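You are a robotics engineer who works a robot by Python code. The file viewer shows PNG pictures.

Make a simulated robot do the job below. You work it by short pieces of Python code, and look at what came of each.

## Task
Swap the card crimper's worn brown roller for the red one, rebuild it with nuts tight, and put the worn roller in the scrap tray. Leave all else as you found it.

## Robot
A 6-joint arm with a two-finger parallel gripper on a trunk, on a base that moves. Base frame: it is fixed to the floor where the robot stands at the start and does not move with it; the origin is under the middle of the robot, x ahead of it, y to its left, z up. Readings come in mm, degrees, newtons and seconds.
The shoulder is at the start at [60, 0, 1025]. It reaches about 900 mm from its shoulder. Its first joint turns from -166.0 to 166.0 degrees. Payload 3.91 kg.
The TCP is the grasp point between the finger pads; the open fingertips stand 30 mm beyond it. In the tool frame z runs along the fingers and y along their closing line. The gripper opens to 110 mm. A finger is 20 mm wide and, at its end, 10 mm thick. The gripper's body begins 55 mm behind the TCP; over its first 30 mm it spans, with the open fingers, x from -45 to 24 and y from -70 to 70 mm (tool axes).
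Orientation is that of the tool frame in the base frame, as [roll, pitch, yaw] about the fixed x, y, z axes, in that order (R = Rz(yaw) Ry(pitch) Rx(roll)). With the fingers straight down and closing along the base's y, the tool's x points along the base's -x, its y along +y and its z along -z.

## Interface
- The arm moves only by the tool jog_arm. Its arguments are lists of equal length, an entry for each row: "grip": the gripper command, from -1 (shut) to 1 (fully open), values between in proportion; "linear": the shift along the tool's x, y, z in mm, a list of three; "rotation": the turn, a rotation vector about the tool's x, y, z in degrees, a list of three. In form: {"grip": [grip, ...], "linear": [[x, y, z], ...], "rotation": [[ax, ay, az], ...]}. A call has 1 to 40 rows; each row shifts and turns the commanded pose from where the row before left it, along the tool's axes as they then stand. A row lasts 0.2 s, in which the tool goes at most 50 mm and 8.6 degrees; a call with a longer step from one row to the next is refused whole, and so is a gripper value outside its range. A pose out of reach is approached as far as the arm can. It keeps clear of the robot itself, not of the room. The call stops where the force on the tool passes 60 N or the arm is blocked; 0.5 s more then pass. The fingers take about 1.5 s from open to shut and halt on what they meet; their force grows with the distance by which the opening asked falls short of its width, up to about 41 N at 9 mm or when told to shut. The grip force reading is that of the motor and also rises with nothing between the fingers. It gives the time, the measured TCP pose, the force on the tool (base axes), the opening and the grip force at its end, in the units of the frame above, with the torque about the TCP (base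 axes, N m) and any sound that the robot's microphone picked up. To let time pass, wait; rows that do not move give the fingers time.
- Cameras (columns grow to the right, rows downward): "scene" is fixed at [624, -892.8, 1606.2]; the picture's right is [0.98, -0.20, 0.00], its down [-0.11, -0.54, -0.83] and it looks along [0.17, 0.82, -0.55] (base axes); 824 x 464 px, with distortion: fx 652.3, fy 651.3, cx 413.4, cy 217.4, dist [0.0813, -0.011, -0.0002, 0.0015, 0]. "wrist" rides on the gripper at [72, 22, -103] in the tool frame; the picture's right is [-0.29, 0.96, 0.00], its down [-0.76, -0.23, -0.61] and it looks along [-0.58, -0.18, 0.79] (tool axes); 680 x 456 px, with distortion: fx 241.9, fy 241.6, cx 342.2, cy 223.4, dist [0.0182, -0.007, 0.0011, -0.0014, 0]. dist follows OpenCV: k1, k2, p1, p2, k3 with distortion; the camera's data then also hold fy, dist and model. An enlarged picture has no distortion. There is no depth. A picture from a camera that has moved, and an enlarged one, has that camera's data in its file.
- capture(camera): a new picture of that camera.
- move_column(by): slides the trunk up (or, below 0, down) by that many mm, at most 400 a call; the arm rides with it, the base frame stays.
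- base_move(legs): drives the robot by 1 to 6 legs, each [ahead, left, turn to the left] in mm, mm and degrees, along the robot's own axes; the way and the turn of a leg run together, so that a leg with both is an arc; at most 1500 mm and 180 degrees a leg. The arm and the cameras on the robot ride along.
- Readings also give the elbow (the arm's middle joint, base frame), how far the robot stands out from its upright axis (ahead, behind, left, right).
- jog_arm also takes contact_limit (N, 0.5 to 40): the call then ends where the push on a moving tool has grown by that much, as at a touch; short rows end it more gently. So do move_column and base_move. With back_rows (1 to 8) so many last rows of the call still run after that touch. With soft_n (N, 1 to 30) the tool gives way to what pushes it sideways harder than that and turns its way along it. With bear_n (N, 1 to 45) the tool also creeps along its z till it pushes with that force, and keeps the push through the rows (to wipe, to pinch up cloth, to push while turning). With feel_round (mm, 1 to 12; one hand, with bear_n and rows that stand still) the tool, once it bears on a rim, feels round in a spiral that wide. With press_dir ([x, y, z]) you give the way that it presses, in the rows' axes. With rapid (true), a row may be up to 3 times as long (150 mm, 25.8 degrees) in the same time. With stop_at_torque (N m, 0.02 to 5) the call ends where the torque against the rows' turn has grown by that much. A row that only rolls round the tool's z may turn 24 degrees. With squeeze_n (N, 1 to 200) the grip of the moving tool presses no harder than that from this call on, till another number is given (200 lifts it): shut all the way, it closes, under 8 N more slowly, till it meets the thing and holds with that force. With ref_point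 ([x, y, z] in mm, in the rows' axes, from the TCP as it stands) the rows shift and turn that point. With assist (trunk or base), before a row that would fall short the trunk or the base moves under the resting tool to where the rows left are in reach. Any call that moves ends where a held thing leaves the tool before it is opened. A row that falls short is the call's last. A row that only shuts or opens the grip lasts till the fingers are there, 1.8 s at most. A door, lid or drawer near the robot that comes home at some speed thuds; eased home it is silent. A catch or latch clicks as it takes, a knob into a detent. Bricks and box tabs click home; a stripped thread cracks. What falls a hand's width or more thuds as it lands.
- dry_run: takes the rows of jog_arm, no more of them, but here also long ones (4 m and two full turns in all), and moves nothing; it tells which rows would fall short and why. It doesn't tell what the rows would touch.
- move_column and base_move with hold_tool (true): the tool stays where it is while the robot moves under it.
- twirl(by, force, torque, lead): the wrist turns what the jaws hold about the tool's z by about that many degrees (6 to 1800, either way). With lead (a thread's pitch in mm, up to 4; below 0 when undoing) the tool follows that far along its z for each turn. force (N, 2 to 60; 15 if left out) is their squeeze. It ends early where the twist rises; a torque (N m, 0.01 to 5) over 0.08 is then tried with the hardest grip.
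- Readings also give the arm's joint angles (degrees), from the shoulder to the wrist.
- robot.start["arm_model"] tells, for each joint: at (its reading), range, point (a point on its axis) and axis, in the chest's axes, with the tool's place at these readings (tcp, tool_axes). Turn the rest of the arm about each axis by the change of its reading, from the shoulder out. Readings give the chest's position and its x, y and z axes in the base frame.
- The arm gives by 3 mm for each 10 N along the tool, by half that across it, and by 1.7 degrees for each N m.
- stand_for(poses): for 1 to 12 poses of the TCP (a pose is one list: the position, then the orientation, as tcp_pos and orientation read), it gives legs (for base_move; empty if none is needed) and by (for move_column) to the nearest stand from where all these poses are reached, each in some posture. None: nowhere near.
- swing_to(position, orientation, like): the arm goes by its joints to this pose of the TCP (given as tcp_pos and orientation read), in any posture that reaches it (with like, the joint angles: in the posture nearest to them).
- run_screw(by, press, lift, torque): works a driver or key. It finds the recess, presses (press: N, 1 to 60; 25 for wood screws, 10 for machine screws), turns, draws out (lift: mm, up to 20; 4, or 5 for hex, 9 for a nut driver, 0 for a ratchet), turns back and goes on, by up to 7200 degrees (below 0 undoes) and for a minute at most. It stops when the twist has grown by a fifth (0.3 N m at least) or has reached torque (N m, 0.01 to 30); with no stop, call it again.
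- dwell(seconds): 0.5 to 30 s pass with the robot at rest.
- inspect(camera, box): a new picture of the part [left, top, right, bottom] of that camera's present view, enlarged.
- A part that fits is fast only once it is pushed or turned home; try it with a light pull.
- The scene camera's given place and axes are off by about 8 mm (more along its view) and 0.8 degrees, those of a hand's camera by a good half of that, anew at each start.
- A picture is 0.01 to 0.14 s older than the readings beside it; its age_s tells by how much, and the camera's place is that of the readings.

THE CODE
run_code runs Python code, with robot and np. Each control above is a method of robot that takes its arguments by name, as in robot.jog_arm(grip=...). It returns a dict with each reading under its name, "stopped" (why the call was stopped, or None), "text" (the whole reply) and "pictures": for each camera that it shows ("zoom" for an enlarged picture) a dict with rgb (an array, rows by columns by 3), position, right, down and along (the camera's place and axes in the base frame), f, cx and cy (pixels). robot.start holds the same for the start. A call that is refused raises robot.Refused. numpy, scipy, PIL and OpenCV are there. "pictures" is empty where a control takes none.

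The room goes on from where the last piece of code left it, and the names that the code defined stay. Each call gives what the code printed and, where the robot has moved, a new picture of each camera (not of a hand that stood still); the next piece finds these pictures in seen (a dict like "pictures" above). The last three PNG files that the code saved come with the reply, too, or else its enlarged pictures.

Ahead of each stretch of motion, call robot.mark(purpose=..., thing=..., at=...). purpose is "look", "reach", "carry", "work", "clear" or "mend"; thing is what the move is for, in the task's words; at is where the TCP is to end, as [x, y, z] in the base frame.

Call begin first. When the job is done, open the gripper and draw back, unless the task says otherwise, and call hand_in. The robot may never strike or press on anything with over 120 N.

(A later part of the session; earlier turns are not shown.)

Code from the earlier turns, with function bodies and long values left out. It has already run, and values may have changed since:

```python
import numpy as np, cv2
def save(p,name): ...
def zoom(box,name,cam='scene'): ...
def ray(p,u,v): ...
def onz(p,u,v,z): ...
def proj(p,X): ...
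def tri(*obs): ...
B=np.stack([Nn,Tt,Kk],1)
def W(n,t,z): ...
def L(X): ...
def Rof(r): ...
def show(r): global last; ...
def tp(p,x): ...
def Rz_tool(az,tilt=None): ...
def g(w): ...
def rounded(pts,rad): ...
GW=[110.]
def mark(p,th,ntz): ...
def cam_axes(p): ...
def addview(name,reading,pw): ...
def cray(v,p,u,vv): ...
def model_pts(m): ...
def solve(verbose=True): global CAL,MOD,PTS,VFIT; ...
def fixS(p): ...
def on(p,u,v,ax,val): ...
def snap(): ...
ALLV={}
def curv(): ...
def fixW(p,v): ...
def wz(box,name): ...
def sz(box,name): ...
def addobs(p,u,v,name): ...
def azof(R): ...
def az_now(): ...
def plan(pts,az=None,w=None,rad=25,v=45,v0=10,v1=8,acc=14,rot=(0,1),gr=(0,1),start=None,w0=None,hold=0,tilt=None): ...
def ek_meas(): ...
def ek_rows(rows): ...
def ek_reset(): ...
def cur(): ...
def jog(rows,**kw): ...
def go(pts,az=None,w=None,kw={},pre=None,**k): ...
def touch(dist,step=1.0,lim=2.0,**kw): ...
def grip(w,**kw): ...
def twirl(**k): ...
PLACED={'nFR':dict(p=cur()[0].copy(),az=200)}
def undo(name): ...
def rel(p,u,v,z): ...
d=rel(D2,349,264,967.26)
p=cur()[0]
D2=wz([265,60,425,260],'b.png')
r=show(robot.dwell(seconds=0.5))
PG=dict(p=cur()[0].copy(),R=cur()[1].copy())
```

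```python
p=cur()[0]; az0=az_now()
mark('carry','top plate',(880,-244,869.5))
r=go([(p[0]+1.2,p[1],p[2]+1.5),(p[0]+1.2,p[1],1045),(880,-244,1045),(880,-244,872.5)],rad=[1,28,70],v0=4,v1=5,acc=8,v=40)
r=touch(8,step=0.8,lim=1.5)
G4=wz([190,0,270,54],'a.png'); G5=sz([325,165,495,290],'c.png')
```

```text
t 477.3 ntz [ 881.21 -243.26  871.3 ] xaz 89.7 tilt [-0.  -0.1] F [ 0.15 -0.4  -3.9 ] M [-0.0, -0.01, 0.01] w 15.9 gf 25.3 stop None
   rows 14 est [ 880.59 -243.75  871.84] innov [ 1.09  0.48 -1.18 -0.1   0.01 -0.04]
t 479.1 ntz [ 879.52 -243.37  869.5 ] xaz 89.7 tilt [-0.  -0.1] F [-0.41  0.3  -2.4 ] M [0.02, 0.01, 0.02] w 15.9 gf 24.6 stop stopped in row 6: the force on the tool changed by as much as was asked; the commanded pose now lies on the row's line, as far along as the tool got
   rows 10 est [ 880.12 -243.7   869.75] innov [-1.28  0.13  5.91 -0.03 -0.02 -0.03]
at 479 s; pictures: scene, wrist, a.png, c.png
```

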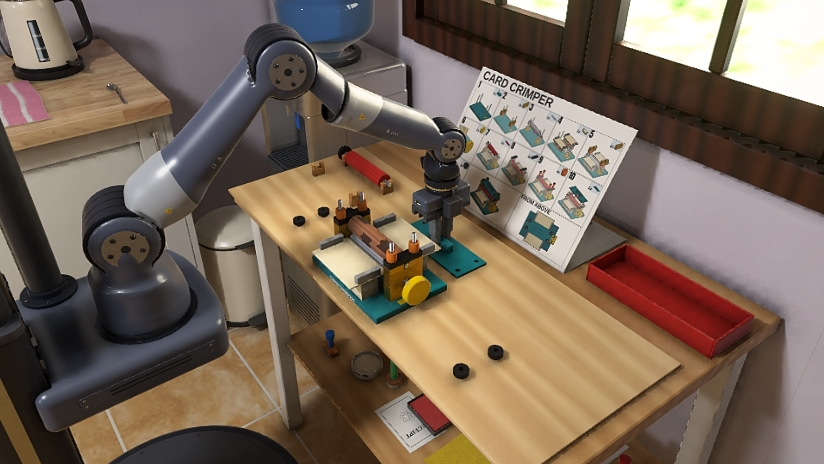

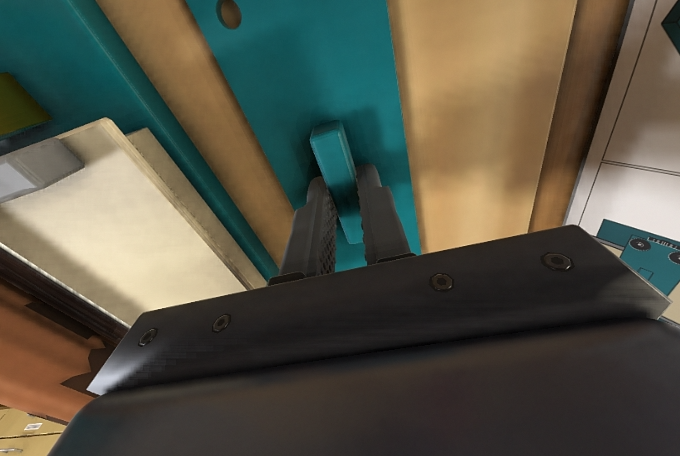

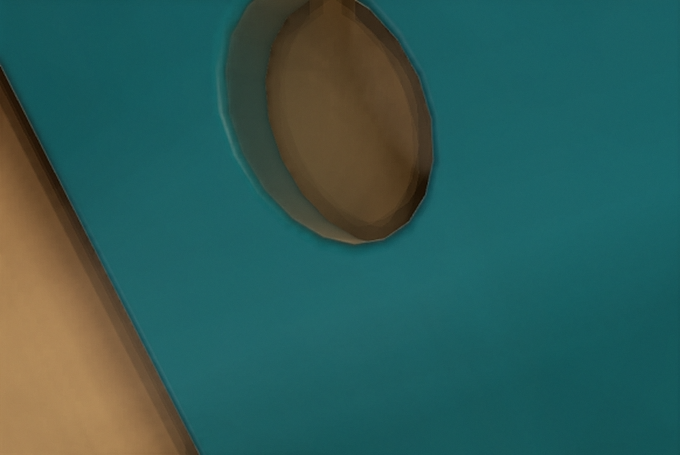

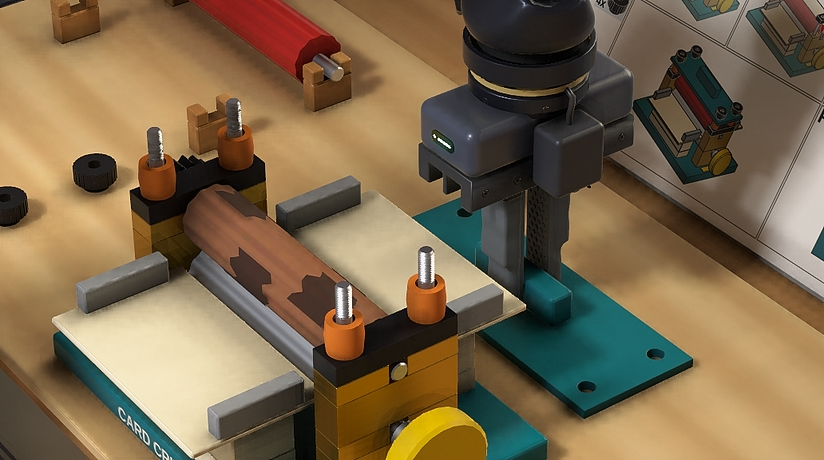

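```python
PLACED['plate']=dict(p=cur()[0].copy(),R=cur()[1].copy(),az=az_now())
H1=sz([375,222,435,282],'a.png'); H2=sz([325,185,385,245],'b.png'); H3=sz([330,190,430,275],'c.png')
```

```text
at 479 s; pictures: a.png, b.png, c.png
```

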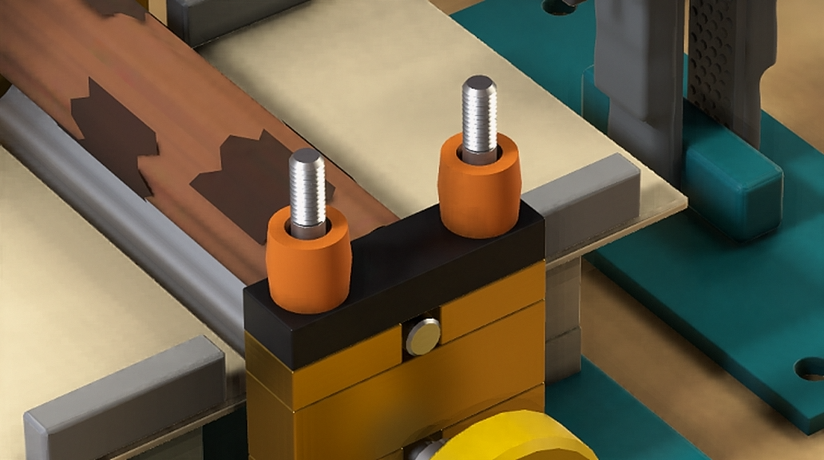

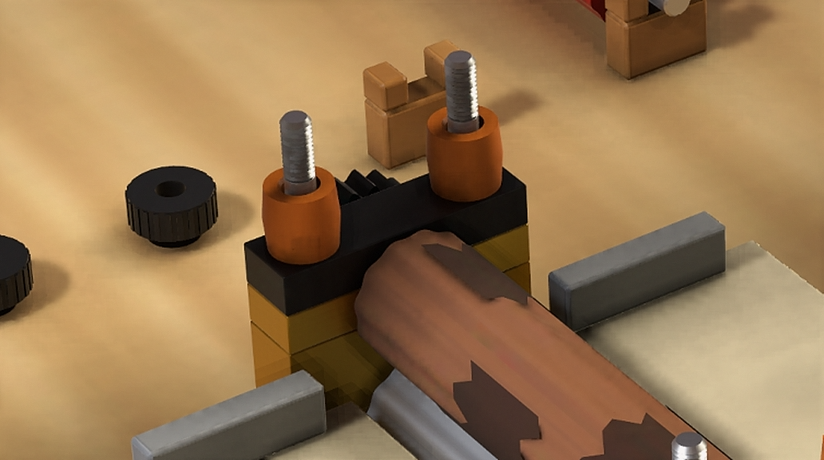

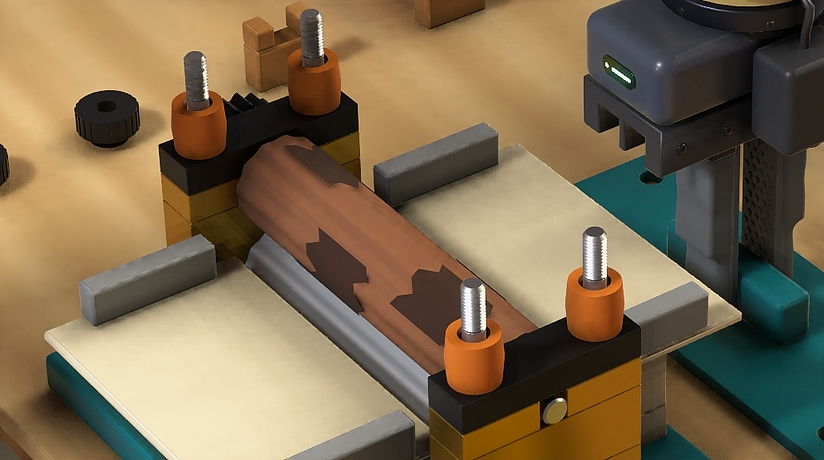

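```python
h1=fixS(H1['raw']); h2=fixS(H2['raw'])
print([proj(h1,PTS[k]) for k in ('sFR','sBR')],[proj(h2,PTS[k]) for k in ('sFL','sBL')])
print('spacer top',on(h1,308,226,1,-327.9),'cap top',on(h1,292,330,1,-337.6),on(h1,293,371,1,-337.6),on(h1,544,219,1,-338))
ST={k[1:]:L(PTS[k]) for k in ('sFR','sBR','sFL','sBL')}
AZ=89.65
mark('clear','top plate',(880,-244,900))
grip(30)
p=cur()[0]; s=ST['BR']
mark('reach','spacer',(s[0],s[1],962.5))
r=go([(p[0],p[1],1020),(s[0],s[1],1020),(s[0],s[1],962.5)],AZ,w=30,rad=[55,22],v1=6)
D2=wz([285,140,405,230],'b.png')
```

```text
[array([[304.1 , 155.05]]), array([[478.44,  81.71]])] [array([[293.91, 116.29]]), array([[459.69,  55.79]])]
spacer top [ 701.34 -327.9   947.56] cap top [ 689.68 -337.6   929.62] [ 689.61 -337.6   918.08] [ 760.1  -338.    929.54]
t 479.7 ntz [ 879.06 -244.15  869.4 ] xaz 89.7 tilt [-0.  -0.1] F [ 0.76 -0.02  0.2 ] M [-0.02, 0.03, 0.02] w 30.8 gf 0.0 stop None
   rows 1 est [ 880.01 -243.99  869.3 ] innov [-0.4  -1.04 -0.91 -0.08  0.01  0.01]
t 482.3 ntz [ 749.59 -327.18  962.  ] xaz 89.7 tilt [ 0. -0.] F [-0.26 -0.32  0.3 ] M [-0.02, -0.04, 0.02] w 30.8 gf 0.1 stop None
   rows 11 est [ 749.14 -327.4   962.4 ] innov [ 0.71  1.55 -0.21 -0.13 -0.04  0.06]
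at 482 s; pictures: scene, wrist, b.png
```

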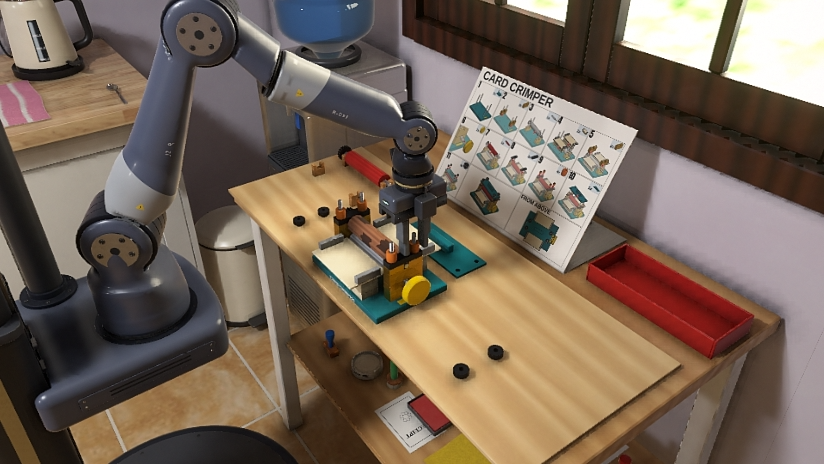

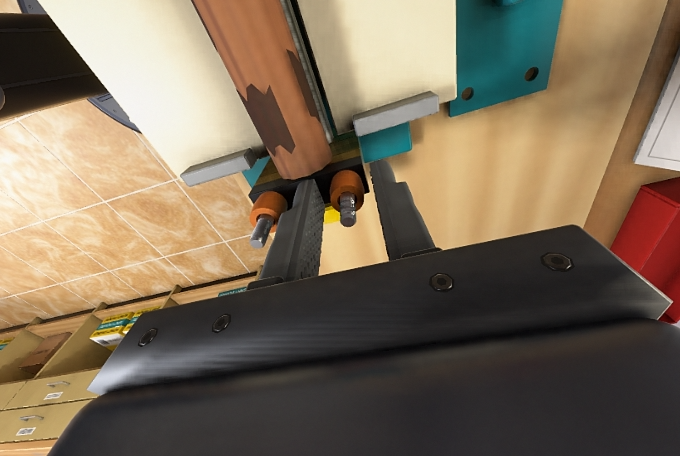

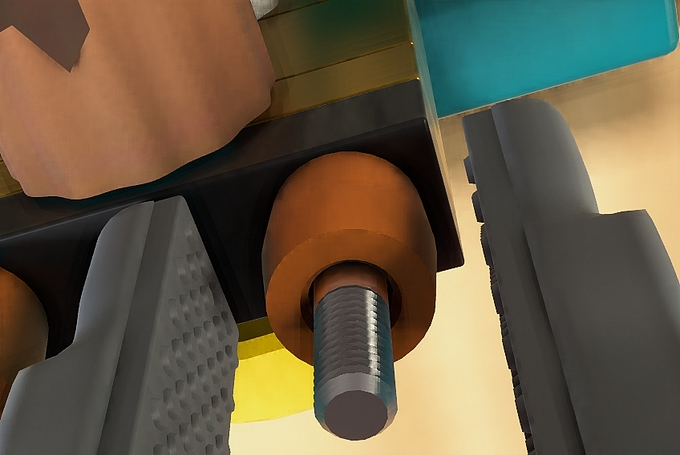

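```python
print('stud',rel(D2,356,415,967.26),'spacer',rel(D2,351,300,948))
INH={}
def park(name,thing,dest,zplace,lift=1025,sq=12,box=[285,140,405,230],rad=60):
    r=grip(0,squeeze_n=sq)
    p=cur()[0]; INH[name]=dict(p=p.copy(),R=cur()[1].copy(),pic=wz(box,'a.png'),w=r['width'])
    mark('carry',thing,(dest[0],dest[1],zplace))
    r=go([(p[0],p[1],lift),(dest[0],dest[1],lift),(dest[0],dest[1],zplace)],rad=[lift-p[2]-42,rad],v0=6,v1=3,acc=11)
    PLACED[name]=dict(p=cur()[0].copy(),R=cur()[1].copy(),az=az_now(),pic=wz(box,'b.png'))
    return r
r=park('sBR','spacer',(760,-495),863.3)
```

```text
stud [ 0.5  -0.71  4.86] spacer [  0.55  -0.15 -14.4 ]
t 483.7 ntz [ 749.44 -326.78  962.4 ] xaz 89.7 tilt [-0.1 -0.1] F [ 0.86 -1.49  1.7 ] M [-0.01, -0.06, -0.01] w 18.8 gf 9.7 stop None
   rows 1 est [ 749.19 -326.99  962.53] innov [ 0.15  1.13  0.31 -0.19  0.01  0.04]
t 487.0 ntz [ 759.57 -495.21  862.2 ] xaz 89.6 tilt [-0.2  0. ] F [-0.17 -0.14  0.1 ] M [-0.02, -0.04, 0.0] w 18.8 gf 10.5 stop None
   rows 13 est [ 759.63 -495.11  862.65] innov [-0.61 -0.19 -1.13 -0.09  0.09 -0.03]
at 487 s; pictures: scene, wrist, a.png, b.png
```

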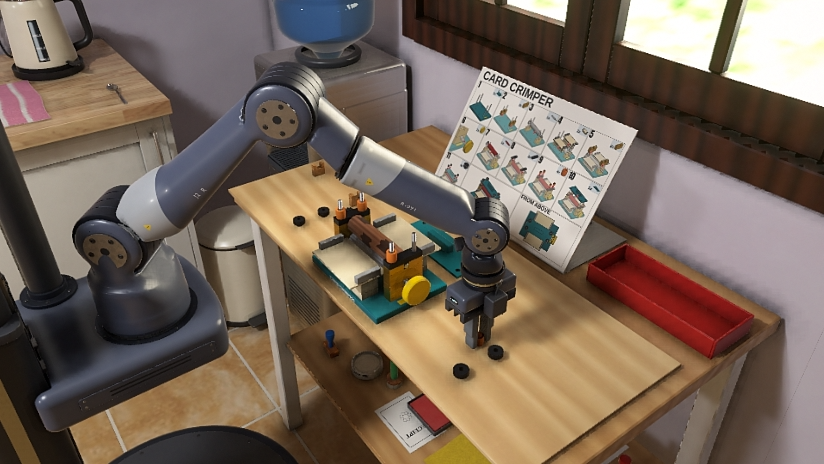

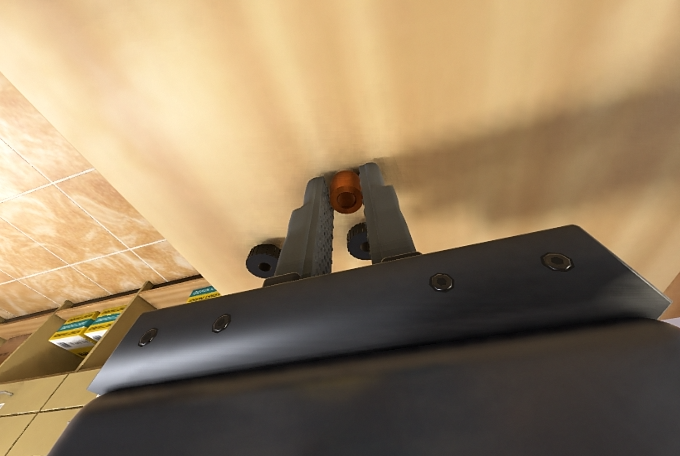

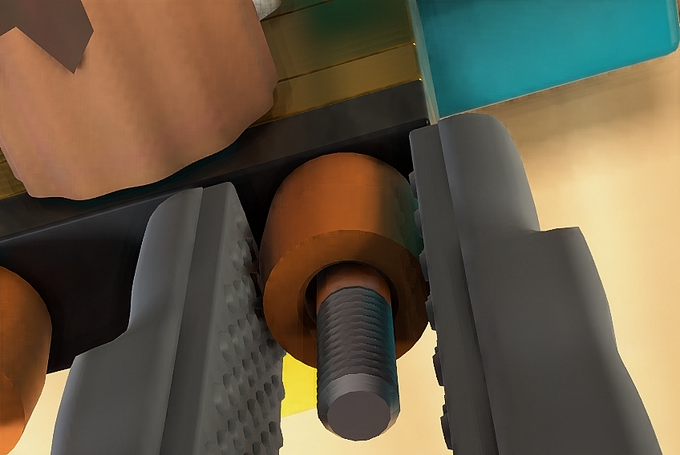

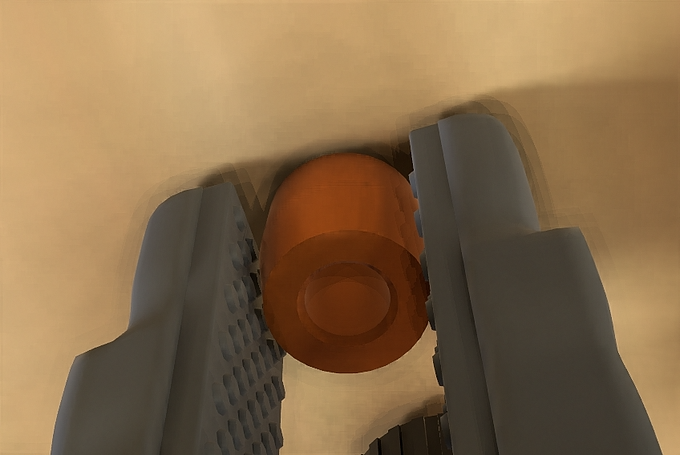

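```python
def fetch(prev,thing,s,z,w=30,lift=1020,wopen=30,rad=(60,22),az=None):
    p=cur()[0]; mark('clear',prev,(p[0],p[1],p[2]+40)); grip(wopen)
    p=cur()[0]; mark('reach',thing,(s[0],s[1],z))
    return go([(p[0],p[1],lift),(s[0],s[1],lift),(s[0],s[1],z)],AZ if az is None else az,w=w,rad=list(rad),v1=6,gr=(.25,.75))
r=fetch('spacer','spacer',ST['FR'],962.5)
r=park('sFR','spacer',(690,-495),862.8)
K1=sz([440,315,520,385],'c.png')
```

```text
t 487.6 ntz [ 759.39 -495.13  862.5 ] xaz 89.6 tilt [-0.2  0. ] F [-0.06  0.36 -0.1 ] M [0.04, -0.01, 0.0] w 30.1 gf 0.1 stop None
   rows 1 est [ 759.49 -495.09  862.58] innov [-0.37  0.04 -0.19 -0.05  0.08 -0.01]
t 490.3 ntz [ 700.83 -327.68  964.2 ] xaz 89.7 tilt [0.3 0.3] F [ 0.27 -0.12  0.5 ] M [-0.02, -0.0, 0.03] w 30.1 gf 0.1 stop None
   rows 12 est [ 700.85 -328.05  963.25] innov [ 0.08 -0.18  1.24  0.26 -0.12  0.05]
t 491.7 ntz [ 700.95 -327.41  963.4 ] xaz 89.7 tilt [0.3 0.3] F [2.59 0.14 1.6 ] M [0.07, -0.06, 0.03] w 19.0 gf 9.9 stop None
   rows 1 est [ 700.8  -328.15  963.24] innov [-0.1  -0.25 -0.05  0.14 -0.12  0.03]
t 494.6 ntz [ 689.85 -495.43  862.2 ] xaz 89.7 tilt [0.2 0.4] F [ 0.46 -0.43 -0.1 ] M [0.01, 0.03, -0.02] w 19.0 gf 10.4 stop None
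   rows 13 est [ 689.71 -495.63  862.68] innov [-0.49 -1.14 -0.16  0.17  0.05 -0.03]
at 495 s; pictures: scene, wrist, a.png, b.png, c.png
```

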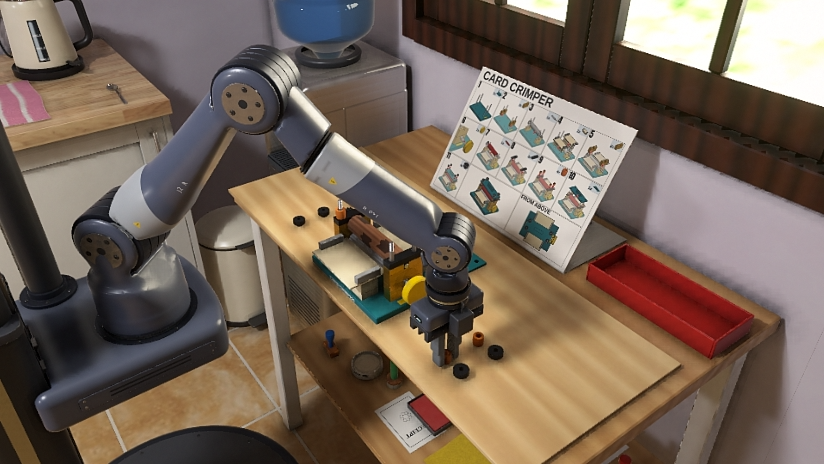

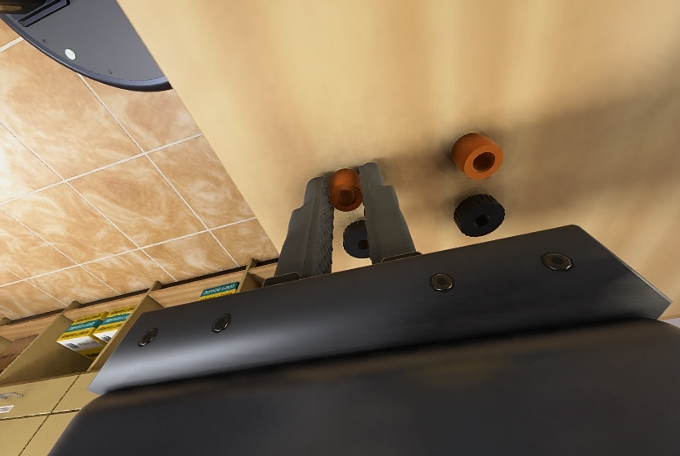

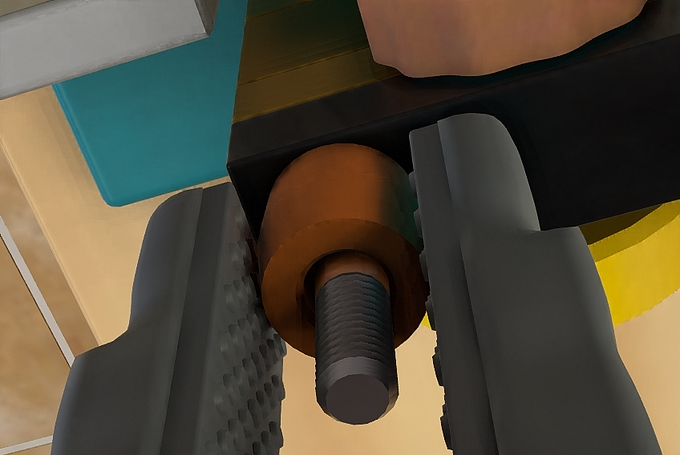

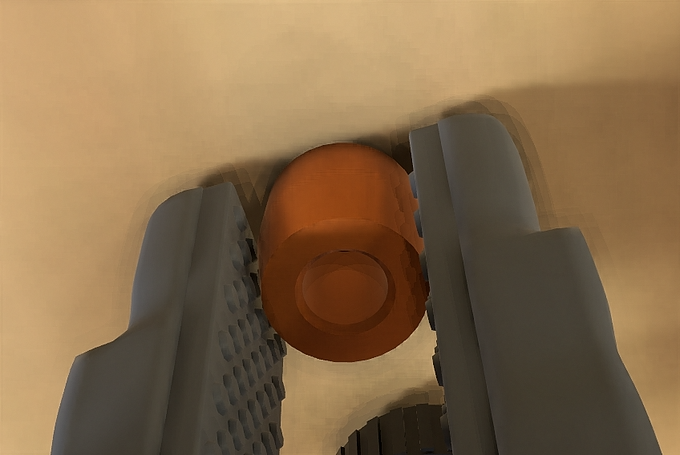

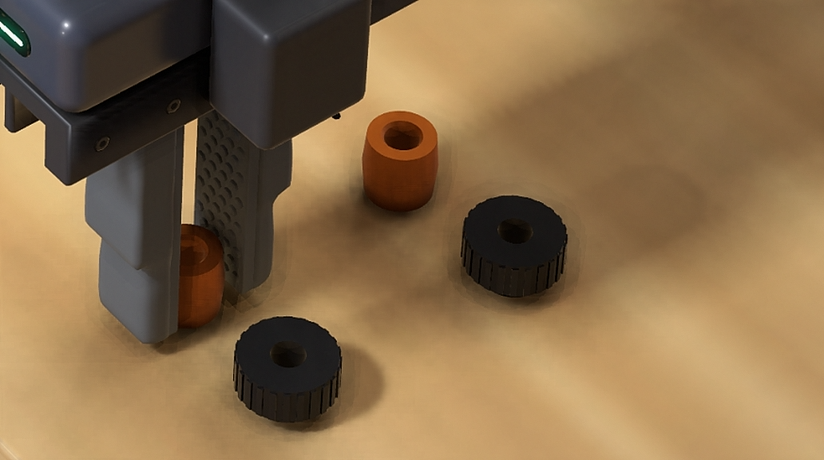

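```python
CR_=(ST['FR']+ST['BR'])/2; CL_=(ST['FL']+ST['BL'])/2
r=fetch('spacer','right cap',CR_+[0.4,0,0],950.3,w=84,lift=1015)
D2=wz([240,120,450,260],'a.png'); K1=sz([370,225,440,295],'b.png')
```

```text
t 495.1 ntz [ 689.54 -495.4   862.5 ] xaz 89.7 tilt [0.  0.3] F [-0.57  0.92  0.7 ] M [-0.0, -0.01, 0.0] w 30.2 gf 0.1 stop None
   rows 1 est [ 689.5  -495.81  862.79] innov [-0.56 -0.48  0.31  0.02  0.12 -0.01]
t 497.8 ntz [ 725.51 -326.03  950.  ] xaz 89.7 tilt [-0.1 -0.1] F [ 0.46 -0.21 -0.4 ] M [-0.01, 0.0, -0.01] w 84.5 gf 0.0 stop None
   rows 12 est [ 725.25 -327.3   950.01] innov [ 0.08  1.34 -0.44 -0.18  0.07 -0.02]
at 498 s; pictures: scene, wrist, a.png, b.png
```

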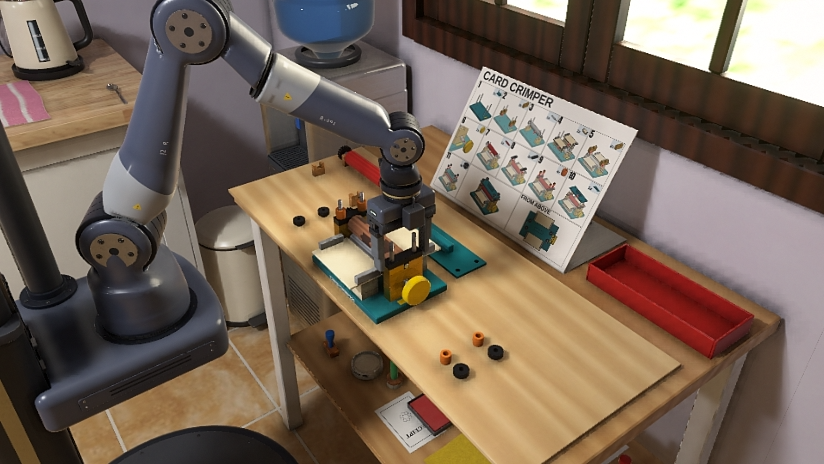

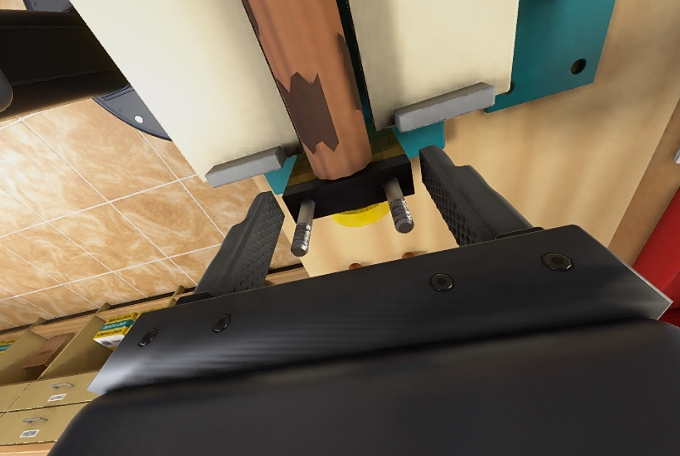

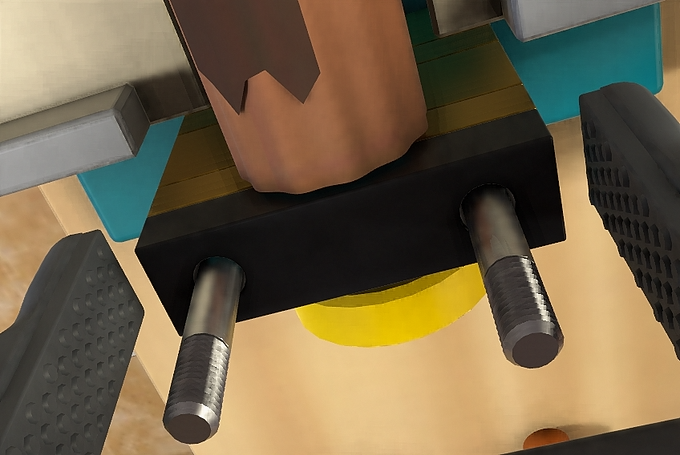

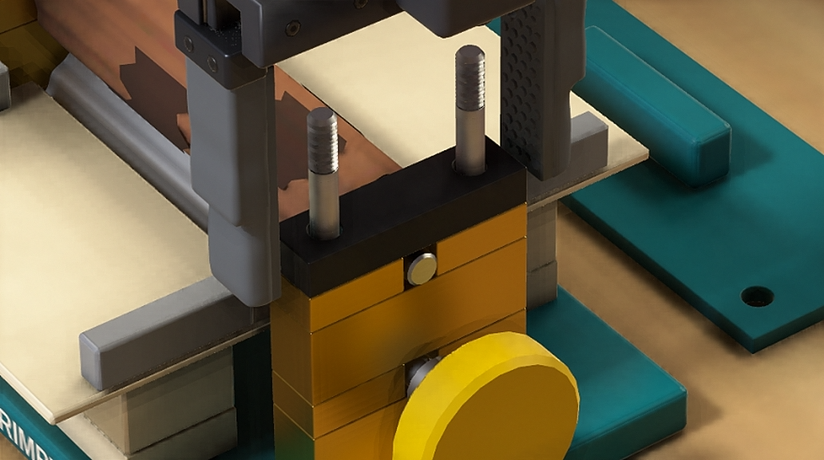

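```python
print('tip',on(K1,279,298,1,-337.3),on(K1,541,183,1,-337.3),'cap bottom',on(K1,309,296,1,-337.8),on(K1,527,201,1,-338.2))
print('studs',rel(D2,188,429,967.26),rel(D2,535,350,967.26))
addobs(D2,188,429,'sFR'); addobs(D2,535,350,'sBR')
print('cap top',[rel(D2,*q,929.4) for q in [(136,249),(550,135),(565,239)]])
r=grip(0,squeeze_n=15)
D3=wz([240,120,450,260],'a.png'); K2=sz([370,225,440,295],'b.png')
```

```text
tip [ 680.09 -337.3   922.41] [ 766.06 -337.3   921.46] cap bottom [ 689.16 -337.8   919.13] [ 760.63 -338.2   918.37]
studs [-23.19  -1.22  17.25] [24.64 -1.36 17.25]
cap top [array([-34.53,   8.48, -20.61]), array([ 36.14,   8.28, -20.61]), array([ 36.13, -11.26, -20.61])]
t 499.3 ntz [ 725.66 -326.21  949.8 ] xaz 89.7 tilt [-0.2  0. ] F [-1.17  0.09  0.3 ] M [0.0, -0.01, -0.01] w 71.9 gf 12.0 stop None
   rows 1 est [ 725.35 -327.09  949.83] innov [ 0.23  0.58 -0.46 -0.1   0.17 -0.02]
at 499 s; pictures: scene, wrist, a.png, b.png
```

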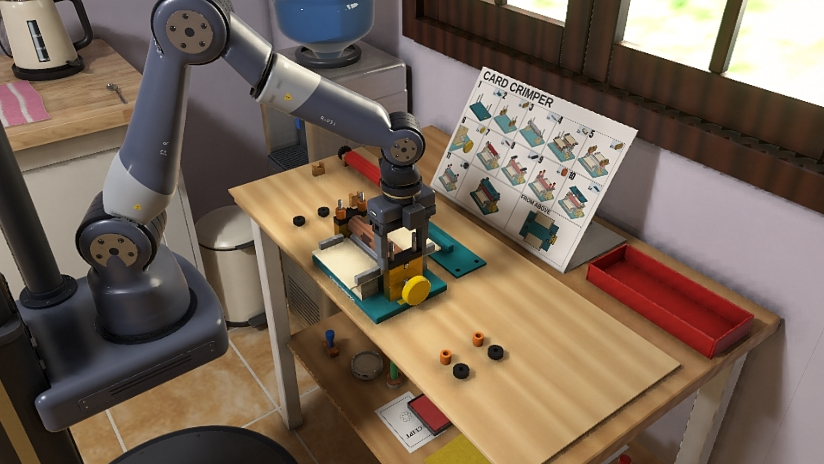

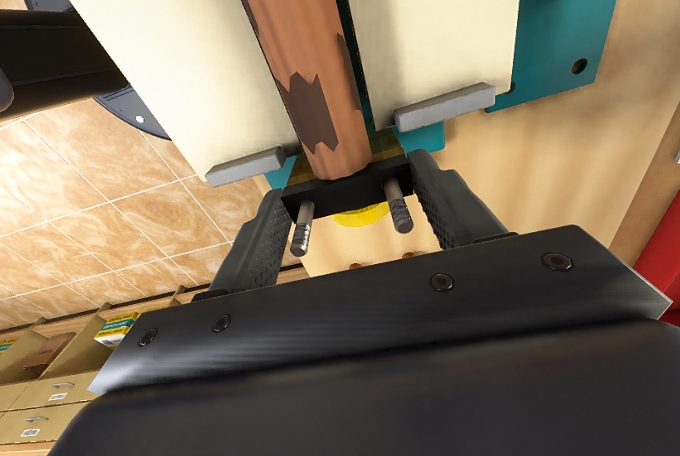

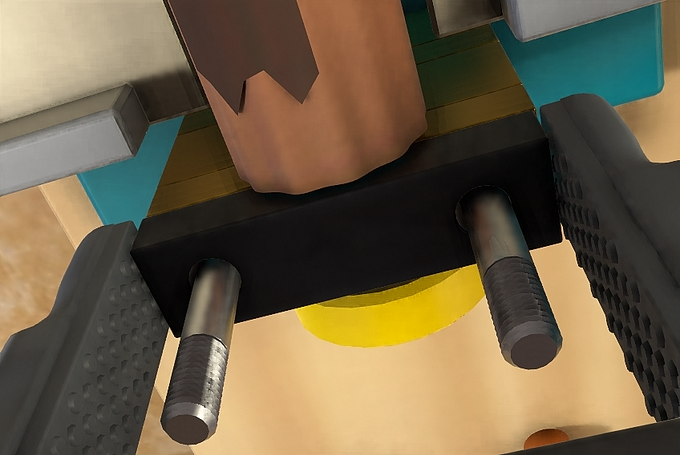

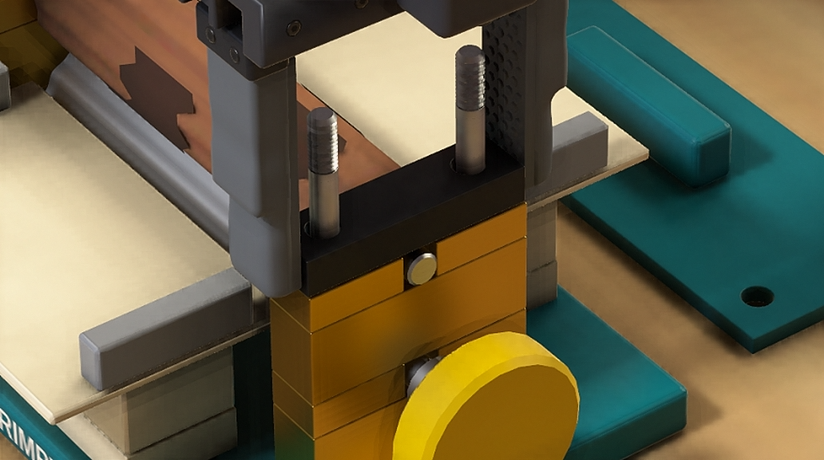

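```python
p=cur()[0]; INH['cR']=dict(p=p.copy(),R=cur()[1].copy(),pic=D3)
mark('carry','right cap',(725,-455,861.3))
r=go([(p[0]+.6,p[1],p[2]+2),(p[0]+.6,p[1],1030),(725,-455,1030),(725,-455,861.3)],rad=[1,22,55],v0=4,v1=3,acc=8)
PLACED['cR']=dict(p=cur()[0].copy(),R=cur()[1].copy(),az=az_now(),pic=wz([240,120,450,260],'a.png'))
K2=sz([370,225,440,295],'b.png')
```

```text
t 502.4 ntz [ 724.22 -455.24  860.1 ] xaz 89.4 tilt [-0.  -0.1] F [ 0.46 -0.43 -0.3 ] M [-0.01, 0.02, 0.01] w 71.9 gf 12.1 stop None
   rows 14 est [ 724.63 -455.42  860.99] innov [-0.68 -0.83 -0.63 -0.   -0.09 -0.2 ]
at 502 s; pictures: scene, wrist, a.png, b.png
```

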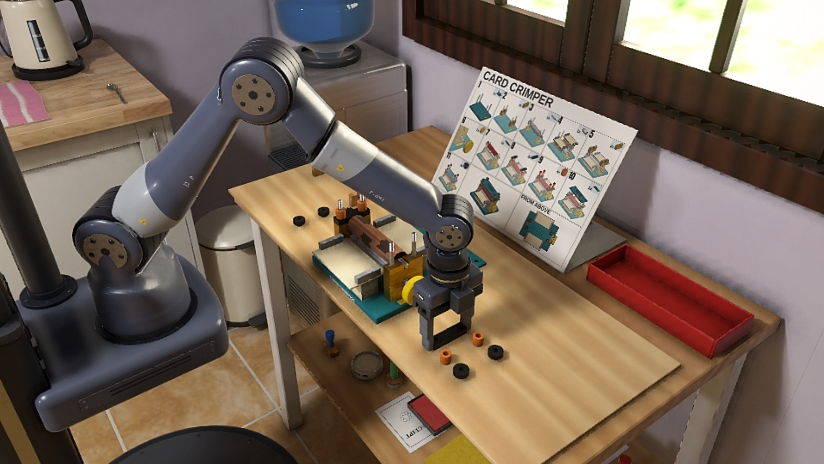

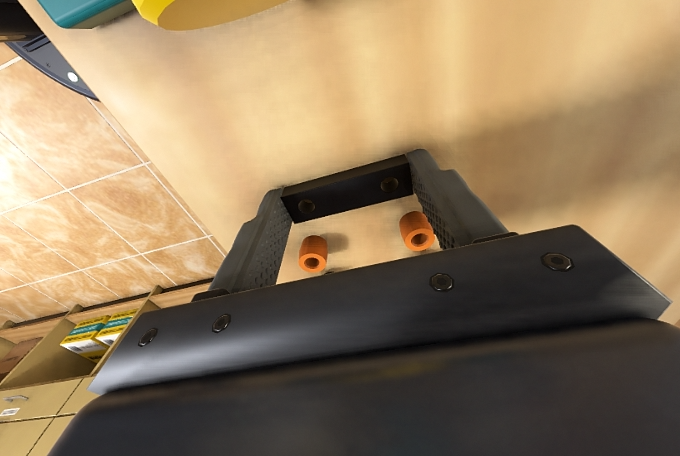

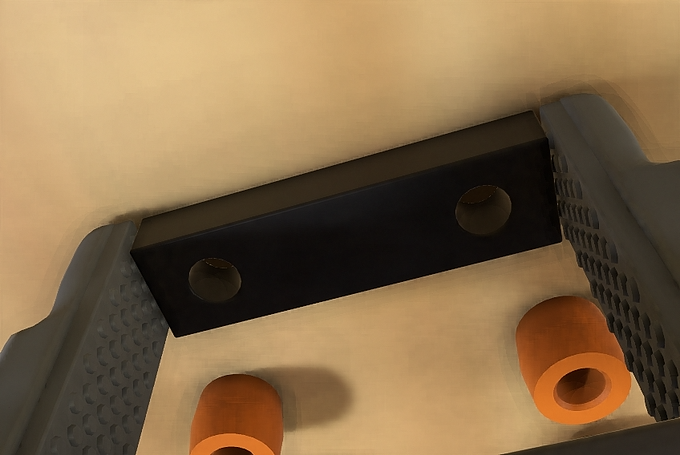

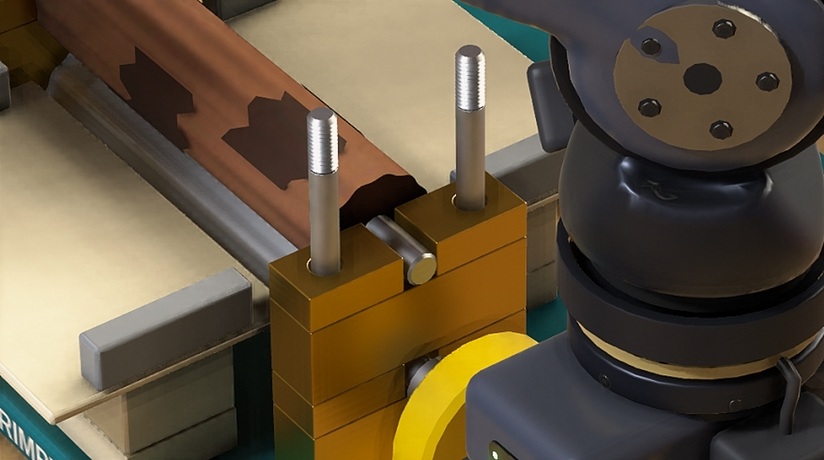

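```python
r=fetch('right cap','spacer',ST['FL'],962.5,w=30,wopen=84,lift=1025,rad=(50,24))
print('check',); D2=wz([285,140,405,230],'c.png')
r=park('sFL','spacer',(690,-32),862.5)
```

```text
t 503.0 ntz [ 724.26 -455.15  860.5 ] xaz 89.4 tilt [-0.  -0.1] F [-0.2  -0.68 -0.3 ] M [0.02, 0.01, -0.03] w 83.8 gf 0.1 stop None
   rows 1 est [ 724.52 -455.53  861.04] innov [-0.28 -0.31  0.13 -0.   -0.04 -0.12]
t 506.5 ntz [ 700.77 -159.1   964.5 ] xaz 89.4 tilt [ 0.1 -0. ] F [-0.76  0.02  0.5 ] M [-0.0, -0.03, 0.02] w 44.7 gf 0.2 stop None
   rows 15 est [ 701.11 -158.9   963.31] innov [-1.11 -0.23  1.12 -0.02 -0.12 -0.22]
check
t 509.1 ntz [ 701.52 -158.89  963.2 ] xaz 89.4 tilt [-0.  -0.1] F [0.78 1.73 0.4 ] M [-0.0, 0.01, -0.02] w 18.9 gf 11.0 stop None
   rows 1 est [ 701.19 -158.71  963.49] innov [ 0.17  0.44  0.42 -0.12 -0.03 -0.08]
t 511.8 ntz [690.81 -31.93 862.7 ] xaz 89.5 tilt [0.1 0.2] F [-0.27  1.11  3.5 ] M [0.02, 0.01, -0.03] w 18.9 gf 11.0 stop None
   rows 12 est [689.86 -31.75 862.8 ] innov [-0.26  0.42  0.51  0.12  0.05  0.  ]
at 512 s; pictures: scene, wrist, c.png, a.png, b.png
```

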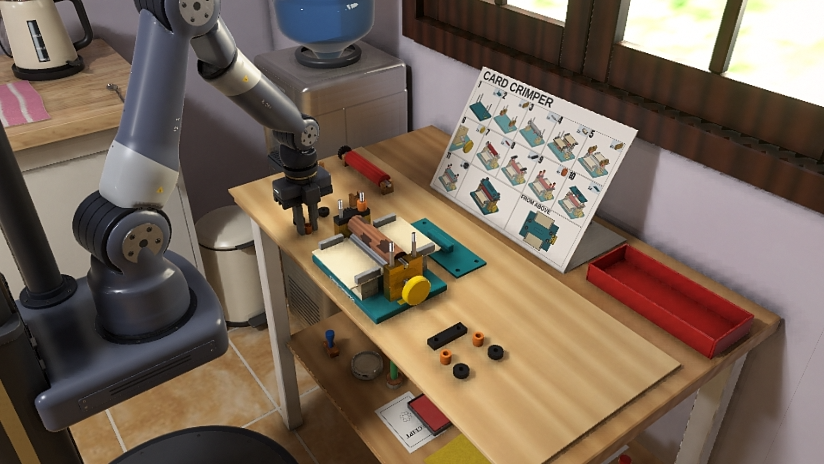

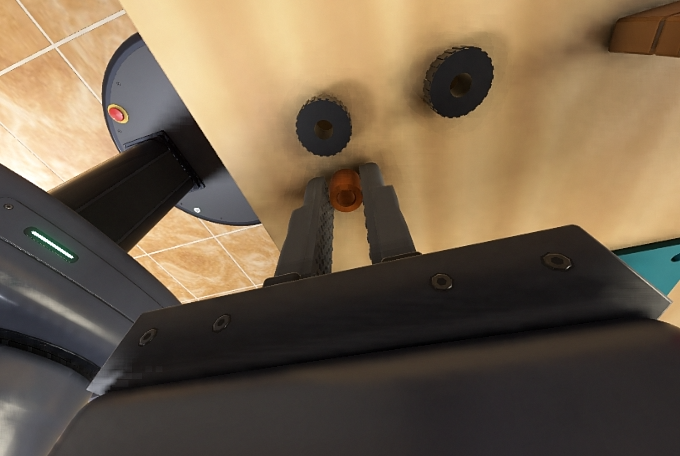

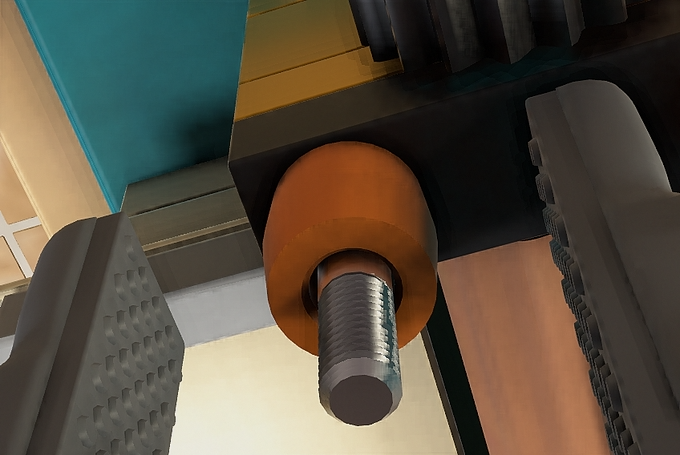

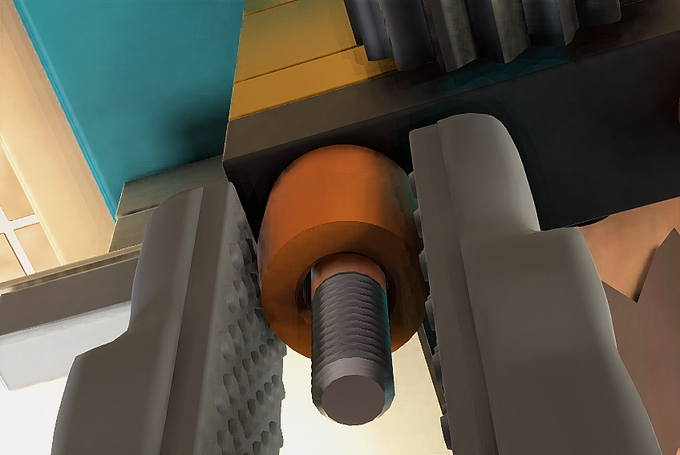

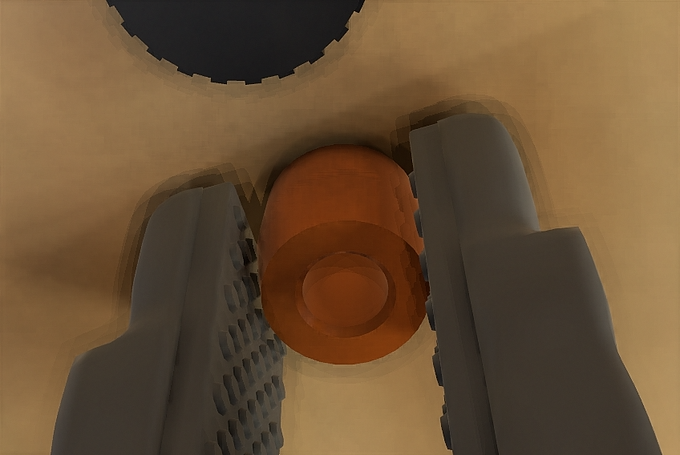

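```python
r=fetch('spacer','spacer',ST['BL'],962.5,w=30,wopen=30,lift=1018,rad=(55,20))
r=park('sBL','spacer',(750,-32),862.8)
r=fetch('spacer','left cap',CL_+[0.5,0,0],950.0,w=84,lift=1015)
D2=wz([240,120,450,260],'c.png')
```

```text
t 512.5 ntz [690.42 -31.09 861.6 ] xaz 89.5 tilt [0.  0.1] F [ 0.69 -0.42 -0.6 ] M [0.0, -0.01, -0.06] w 29.8 gf 0.2 stop None
   rows 1 est [690.   -31.6  862.31] innov [ 0.38  0.43 -1.41  0.01  0.06 -0.04]
t 515.2 ntz [ 749.24 -159.24  963.1 ] xaz 89.5 tilt [0.  0.1] F [-0.4  -0.15  0.3 ] M [0.01, -0.03, 0.02] w 29.8 gf 0.1 stop None
   rows 11 est [ 749.44 -159.38  962.69] innov [-0.69 -0.64  0.35 -0.   -0.01 -0.11]
t 516.3 ntz [ 749.73 -159.13  963.2 ] xaz 89.9 tilt [-0.  0.] F [-0.13 -0.05  1.5 ] M [-0.01, -0.03, 0.02] w 18.9 gf 10.8 stop None
   rows 1 est [ 749.52 -159.48  962.73] innov [ 0.18 -0.33  0.09 -0.13  0.02  0.27]
t 519.0 ntz [751.15 -32.29 863.5 ] xaz 89.9 tilt [0.1 0.1] F [ 0.24 -0.44 -0.9 ] M [-0.03, -0.05, 0.0] w 18.9 gf 11.1 stop None
   rows 12 est [750.31 -32.17 863.21] innov [ 0.64 -0.35  0.77  0.09 -0.07  0.2 ]
t 519.7 ntz [750.57 -31.15 862.  ] xaz 89.9 tilt [0.1 0.1] F [-0.14  0.17 -1.2 ] M [-0.02, -0.01, 0.0] w 29.8 gf 0.1 stop None
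   rows 1 est [750.35 -31.99 862.79] innov [ 0.14  0.51 -1.21  0.    0.01  0.12]
t 522.3 ntz [ 726.19 -158.    948.2 ] xaz 89.9 tilt [ 0.3 -0. ] F [-0.12 -0.5   0.4 ] M [0.02, -0.01, 0.0] w 84.6 gf 0.1 stop None
   rows 11 est [ 726.37 -158.86  949.25] innov [-0.01  0.07 -1.49  0.1  -0.28  0.28]
at 522 s; pictures: scene, wrist, a.png, b.png, c.png
```

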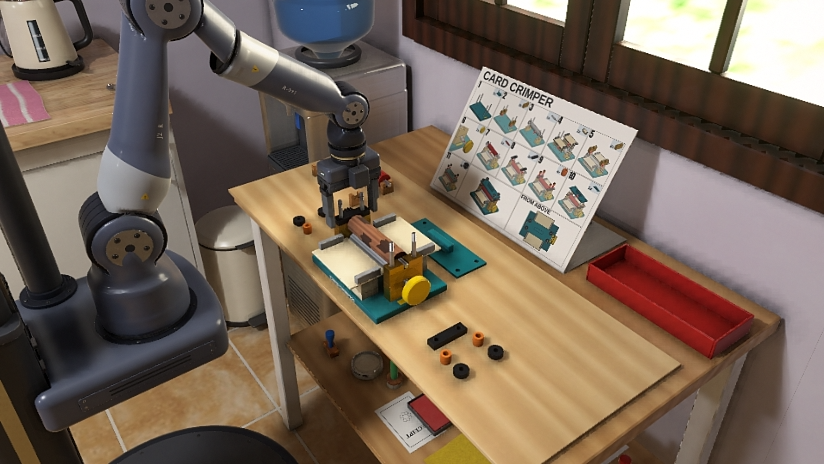

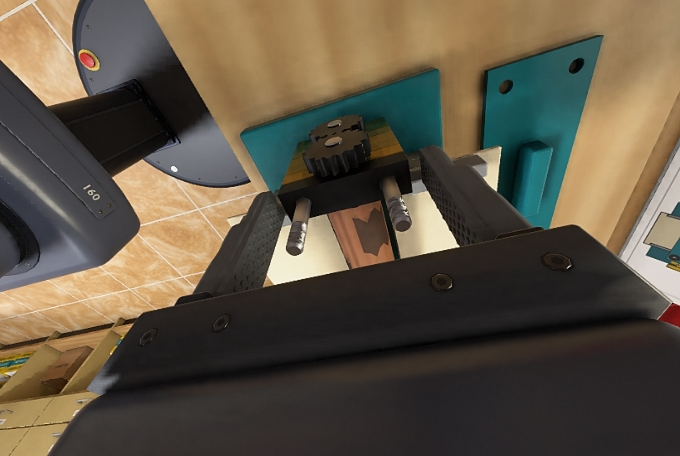

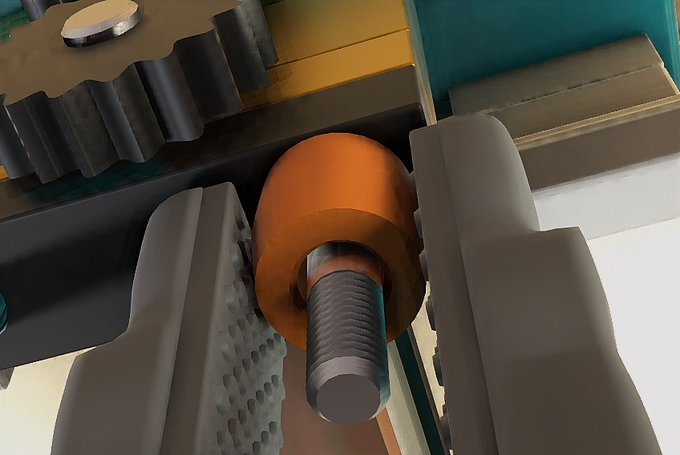

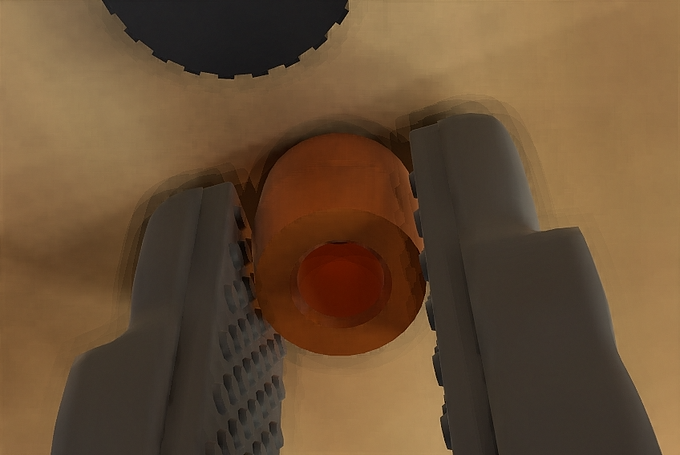

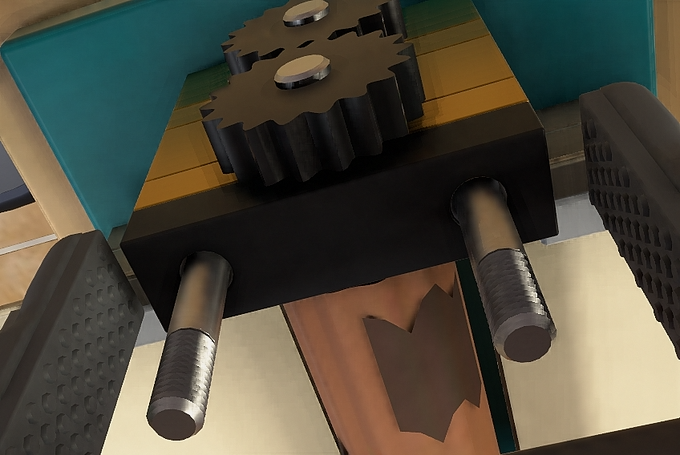

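```python
a,b=rel(D2,173,424,967.26),rel(D2,527,345,967.26); print(a,b,(a+b)/2)
addobs(D2,173,424,'sFL'); addobs(D2,527,345,'sBL')
print('cap top',[rel(D2,*q,929.4) for q in [(121,243),(543,125),(558,233)]])
def grasp(d,sq):
    R=cur()[1]; r=jog(dict(grip=[g(GW[0]),-1],linear=[(R.T@B@np.array(d,float)).tolist(),[0,0,0]],rotation=[[0,0,0]]*2),squeeze_n=sq); GW[0]=0; return r
m=(a+b)/2
r=grasp([m[0],0,0.7],15)
D3=wz([240,120,450,260],'a.png'); K2=sz([315,180,385,250],'b.png')
```

```text
[-24.4    0.89  18.01] [23.61  0.34 18.01] [-0.4   0.61 18.01]
cap top [array([-35.9 ,  10.65, -19.85]), array([ 35.35,  10.68, -19.85]), array([ 35.26,  -9.18, -19.85])]
t 524.0 ntz [ 727.07 -158.73  949.8 ] xaz 89.9 tilt [ 0.2 -0.1] F [-0.38 -0.6   0.7 ] M [0.02, 0.0, -0.02] w 71.5 gf 12.0 stop None
   rows 2 est [ 726.3  -158.96  949.89] innov [ 0.94 -0.3  -0.18 -0.04 -0.13  0.19]
at 524 s; pictures: scene, wrist, a.png, b.png
```

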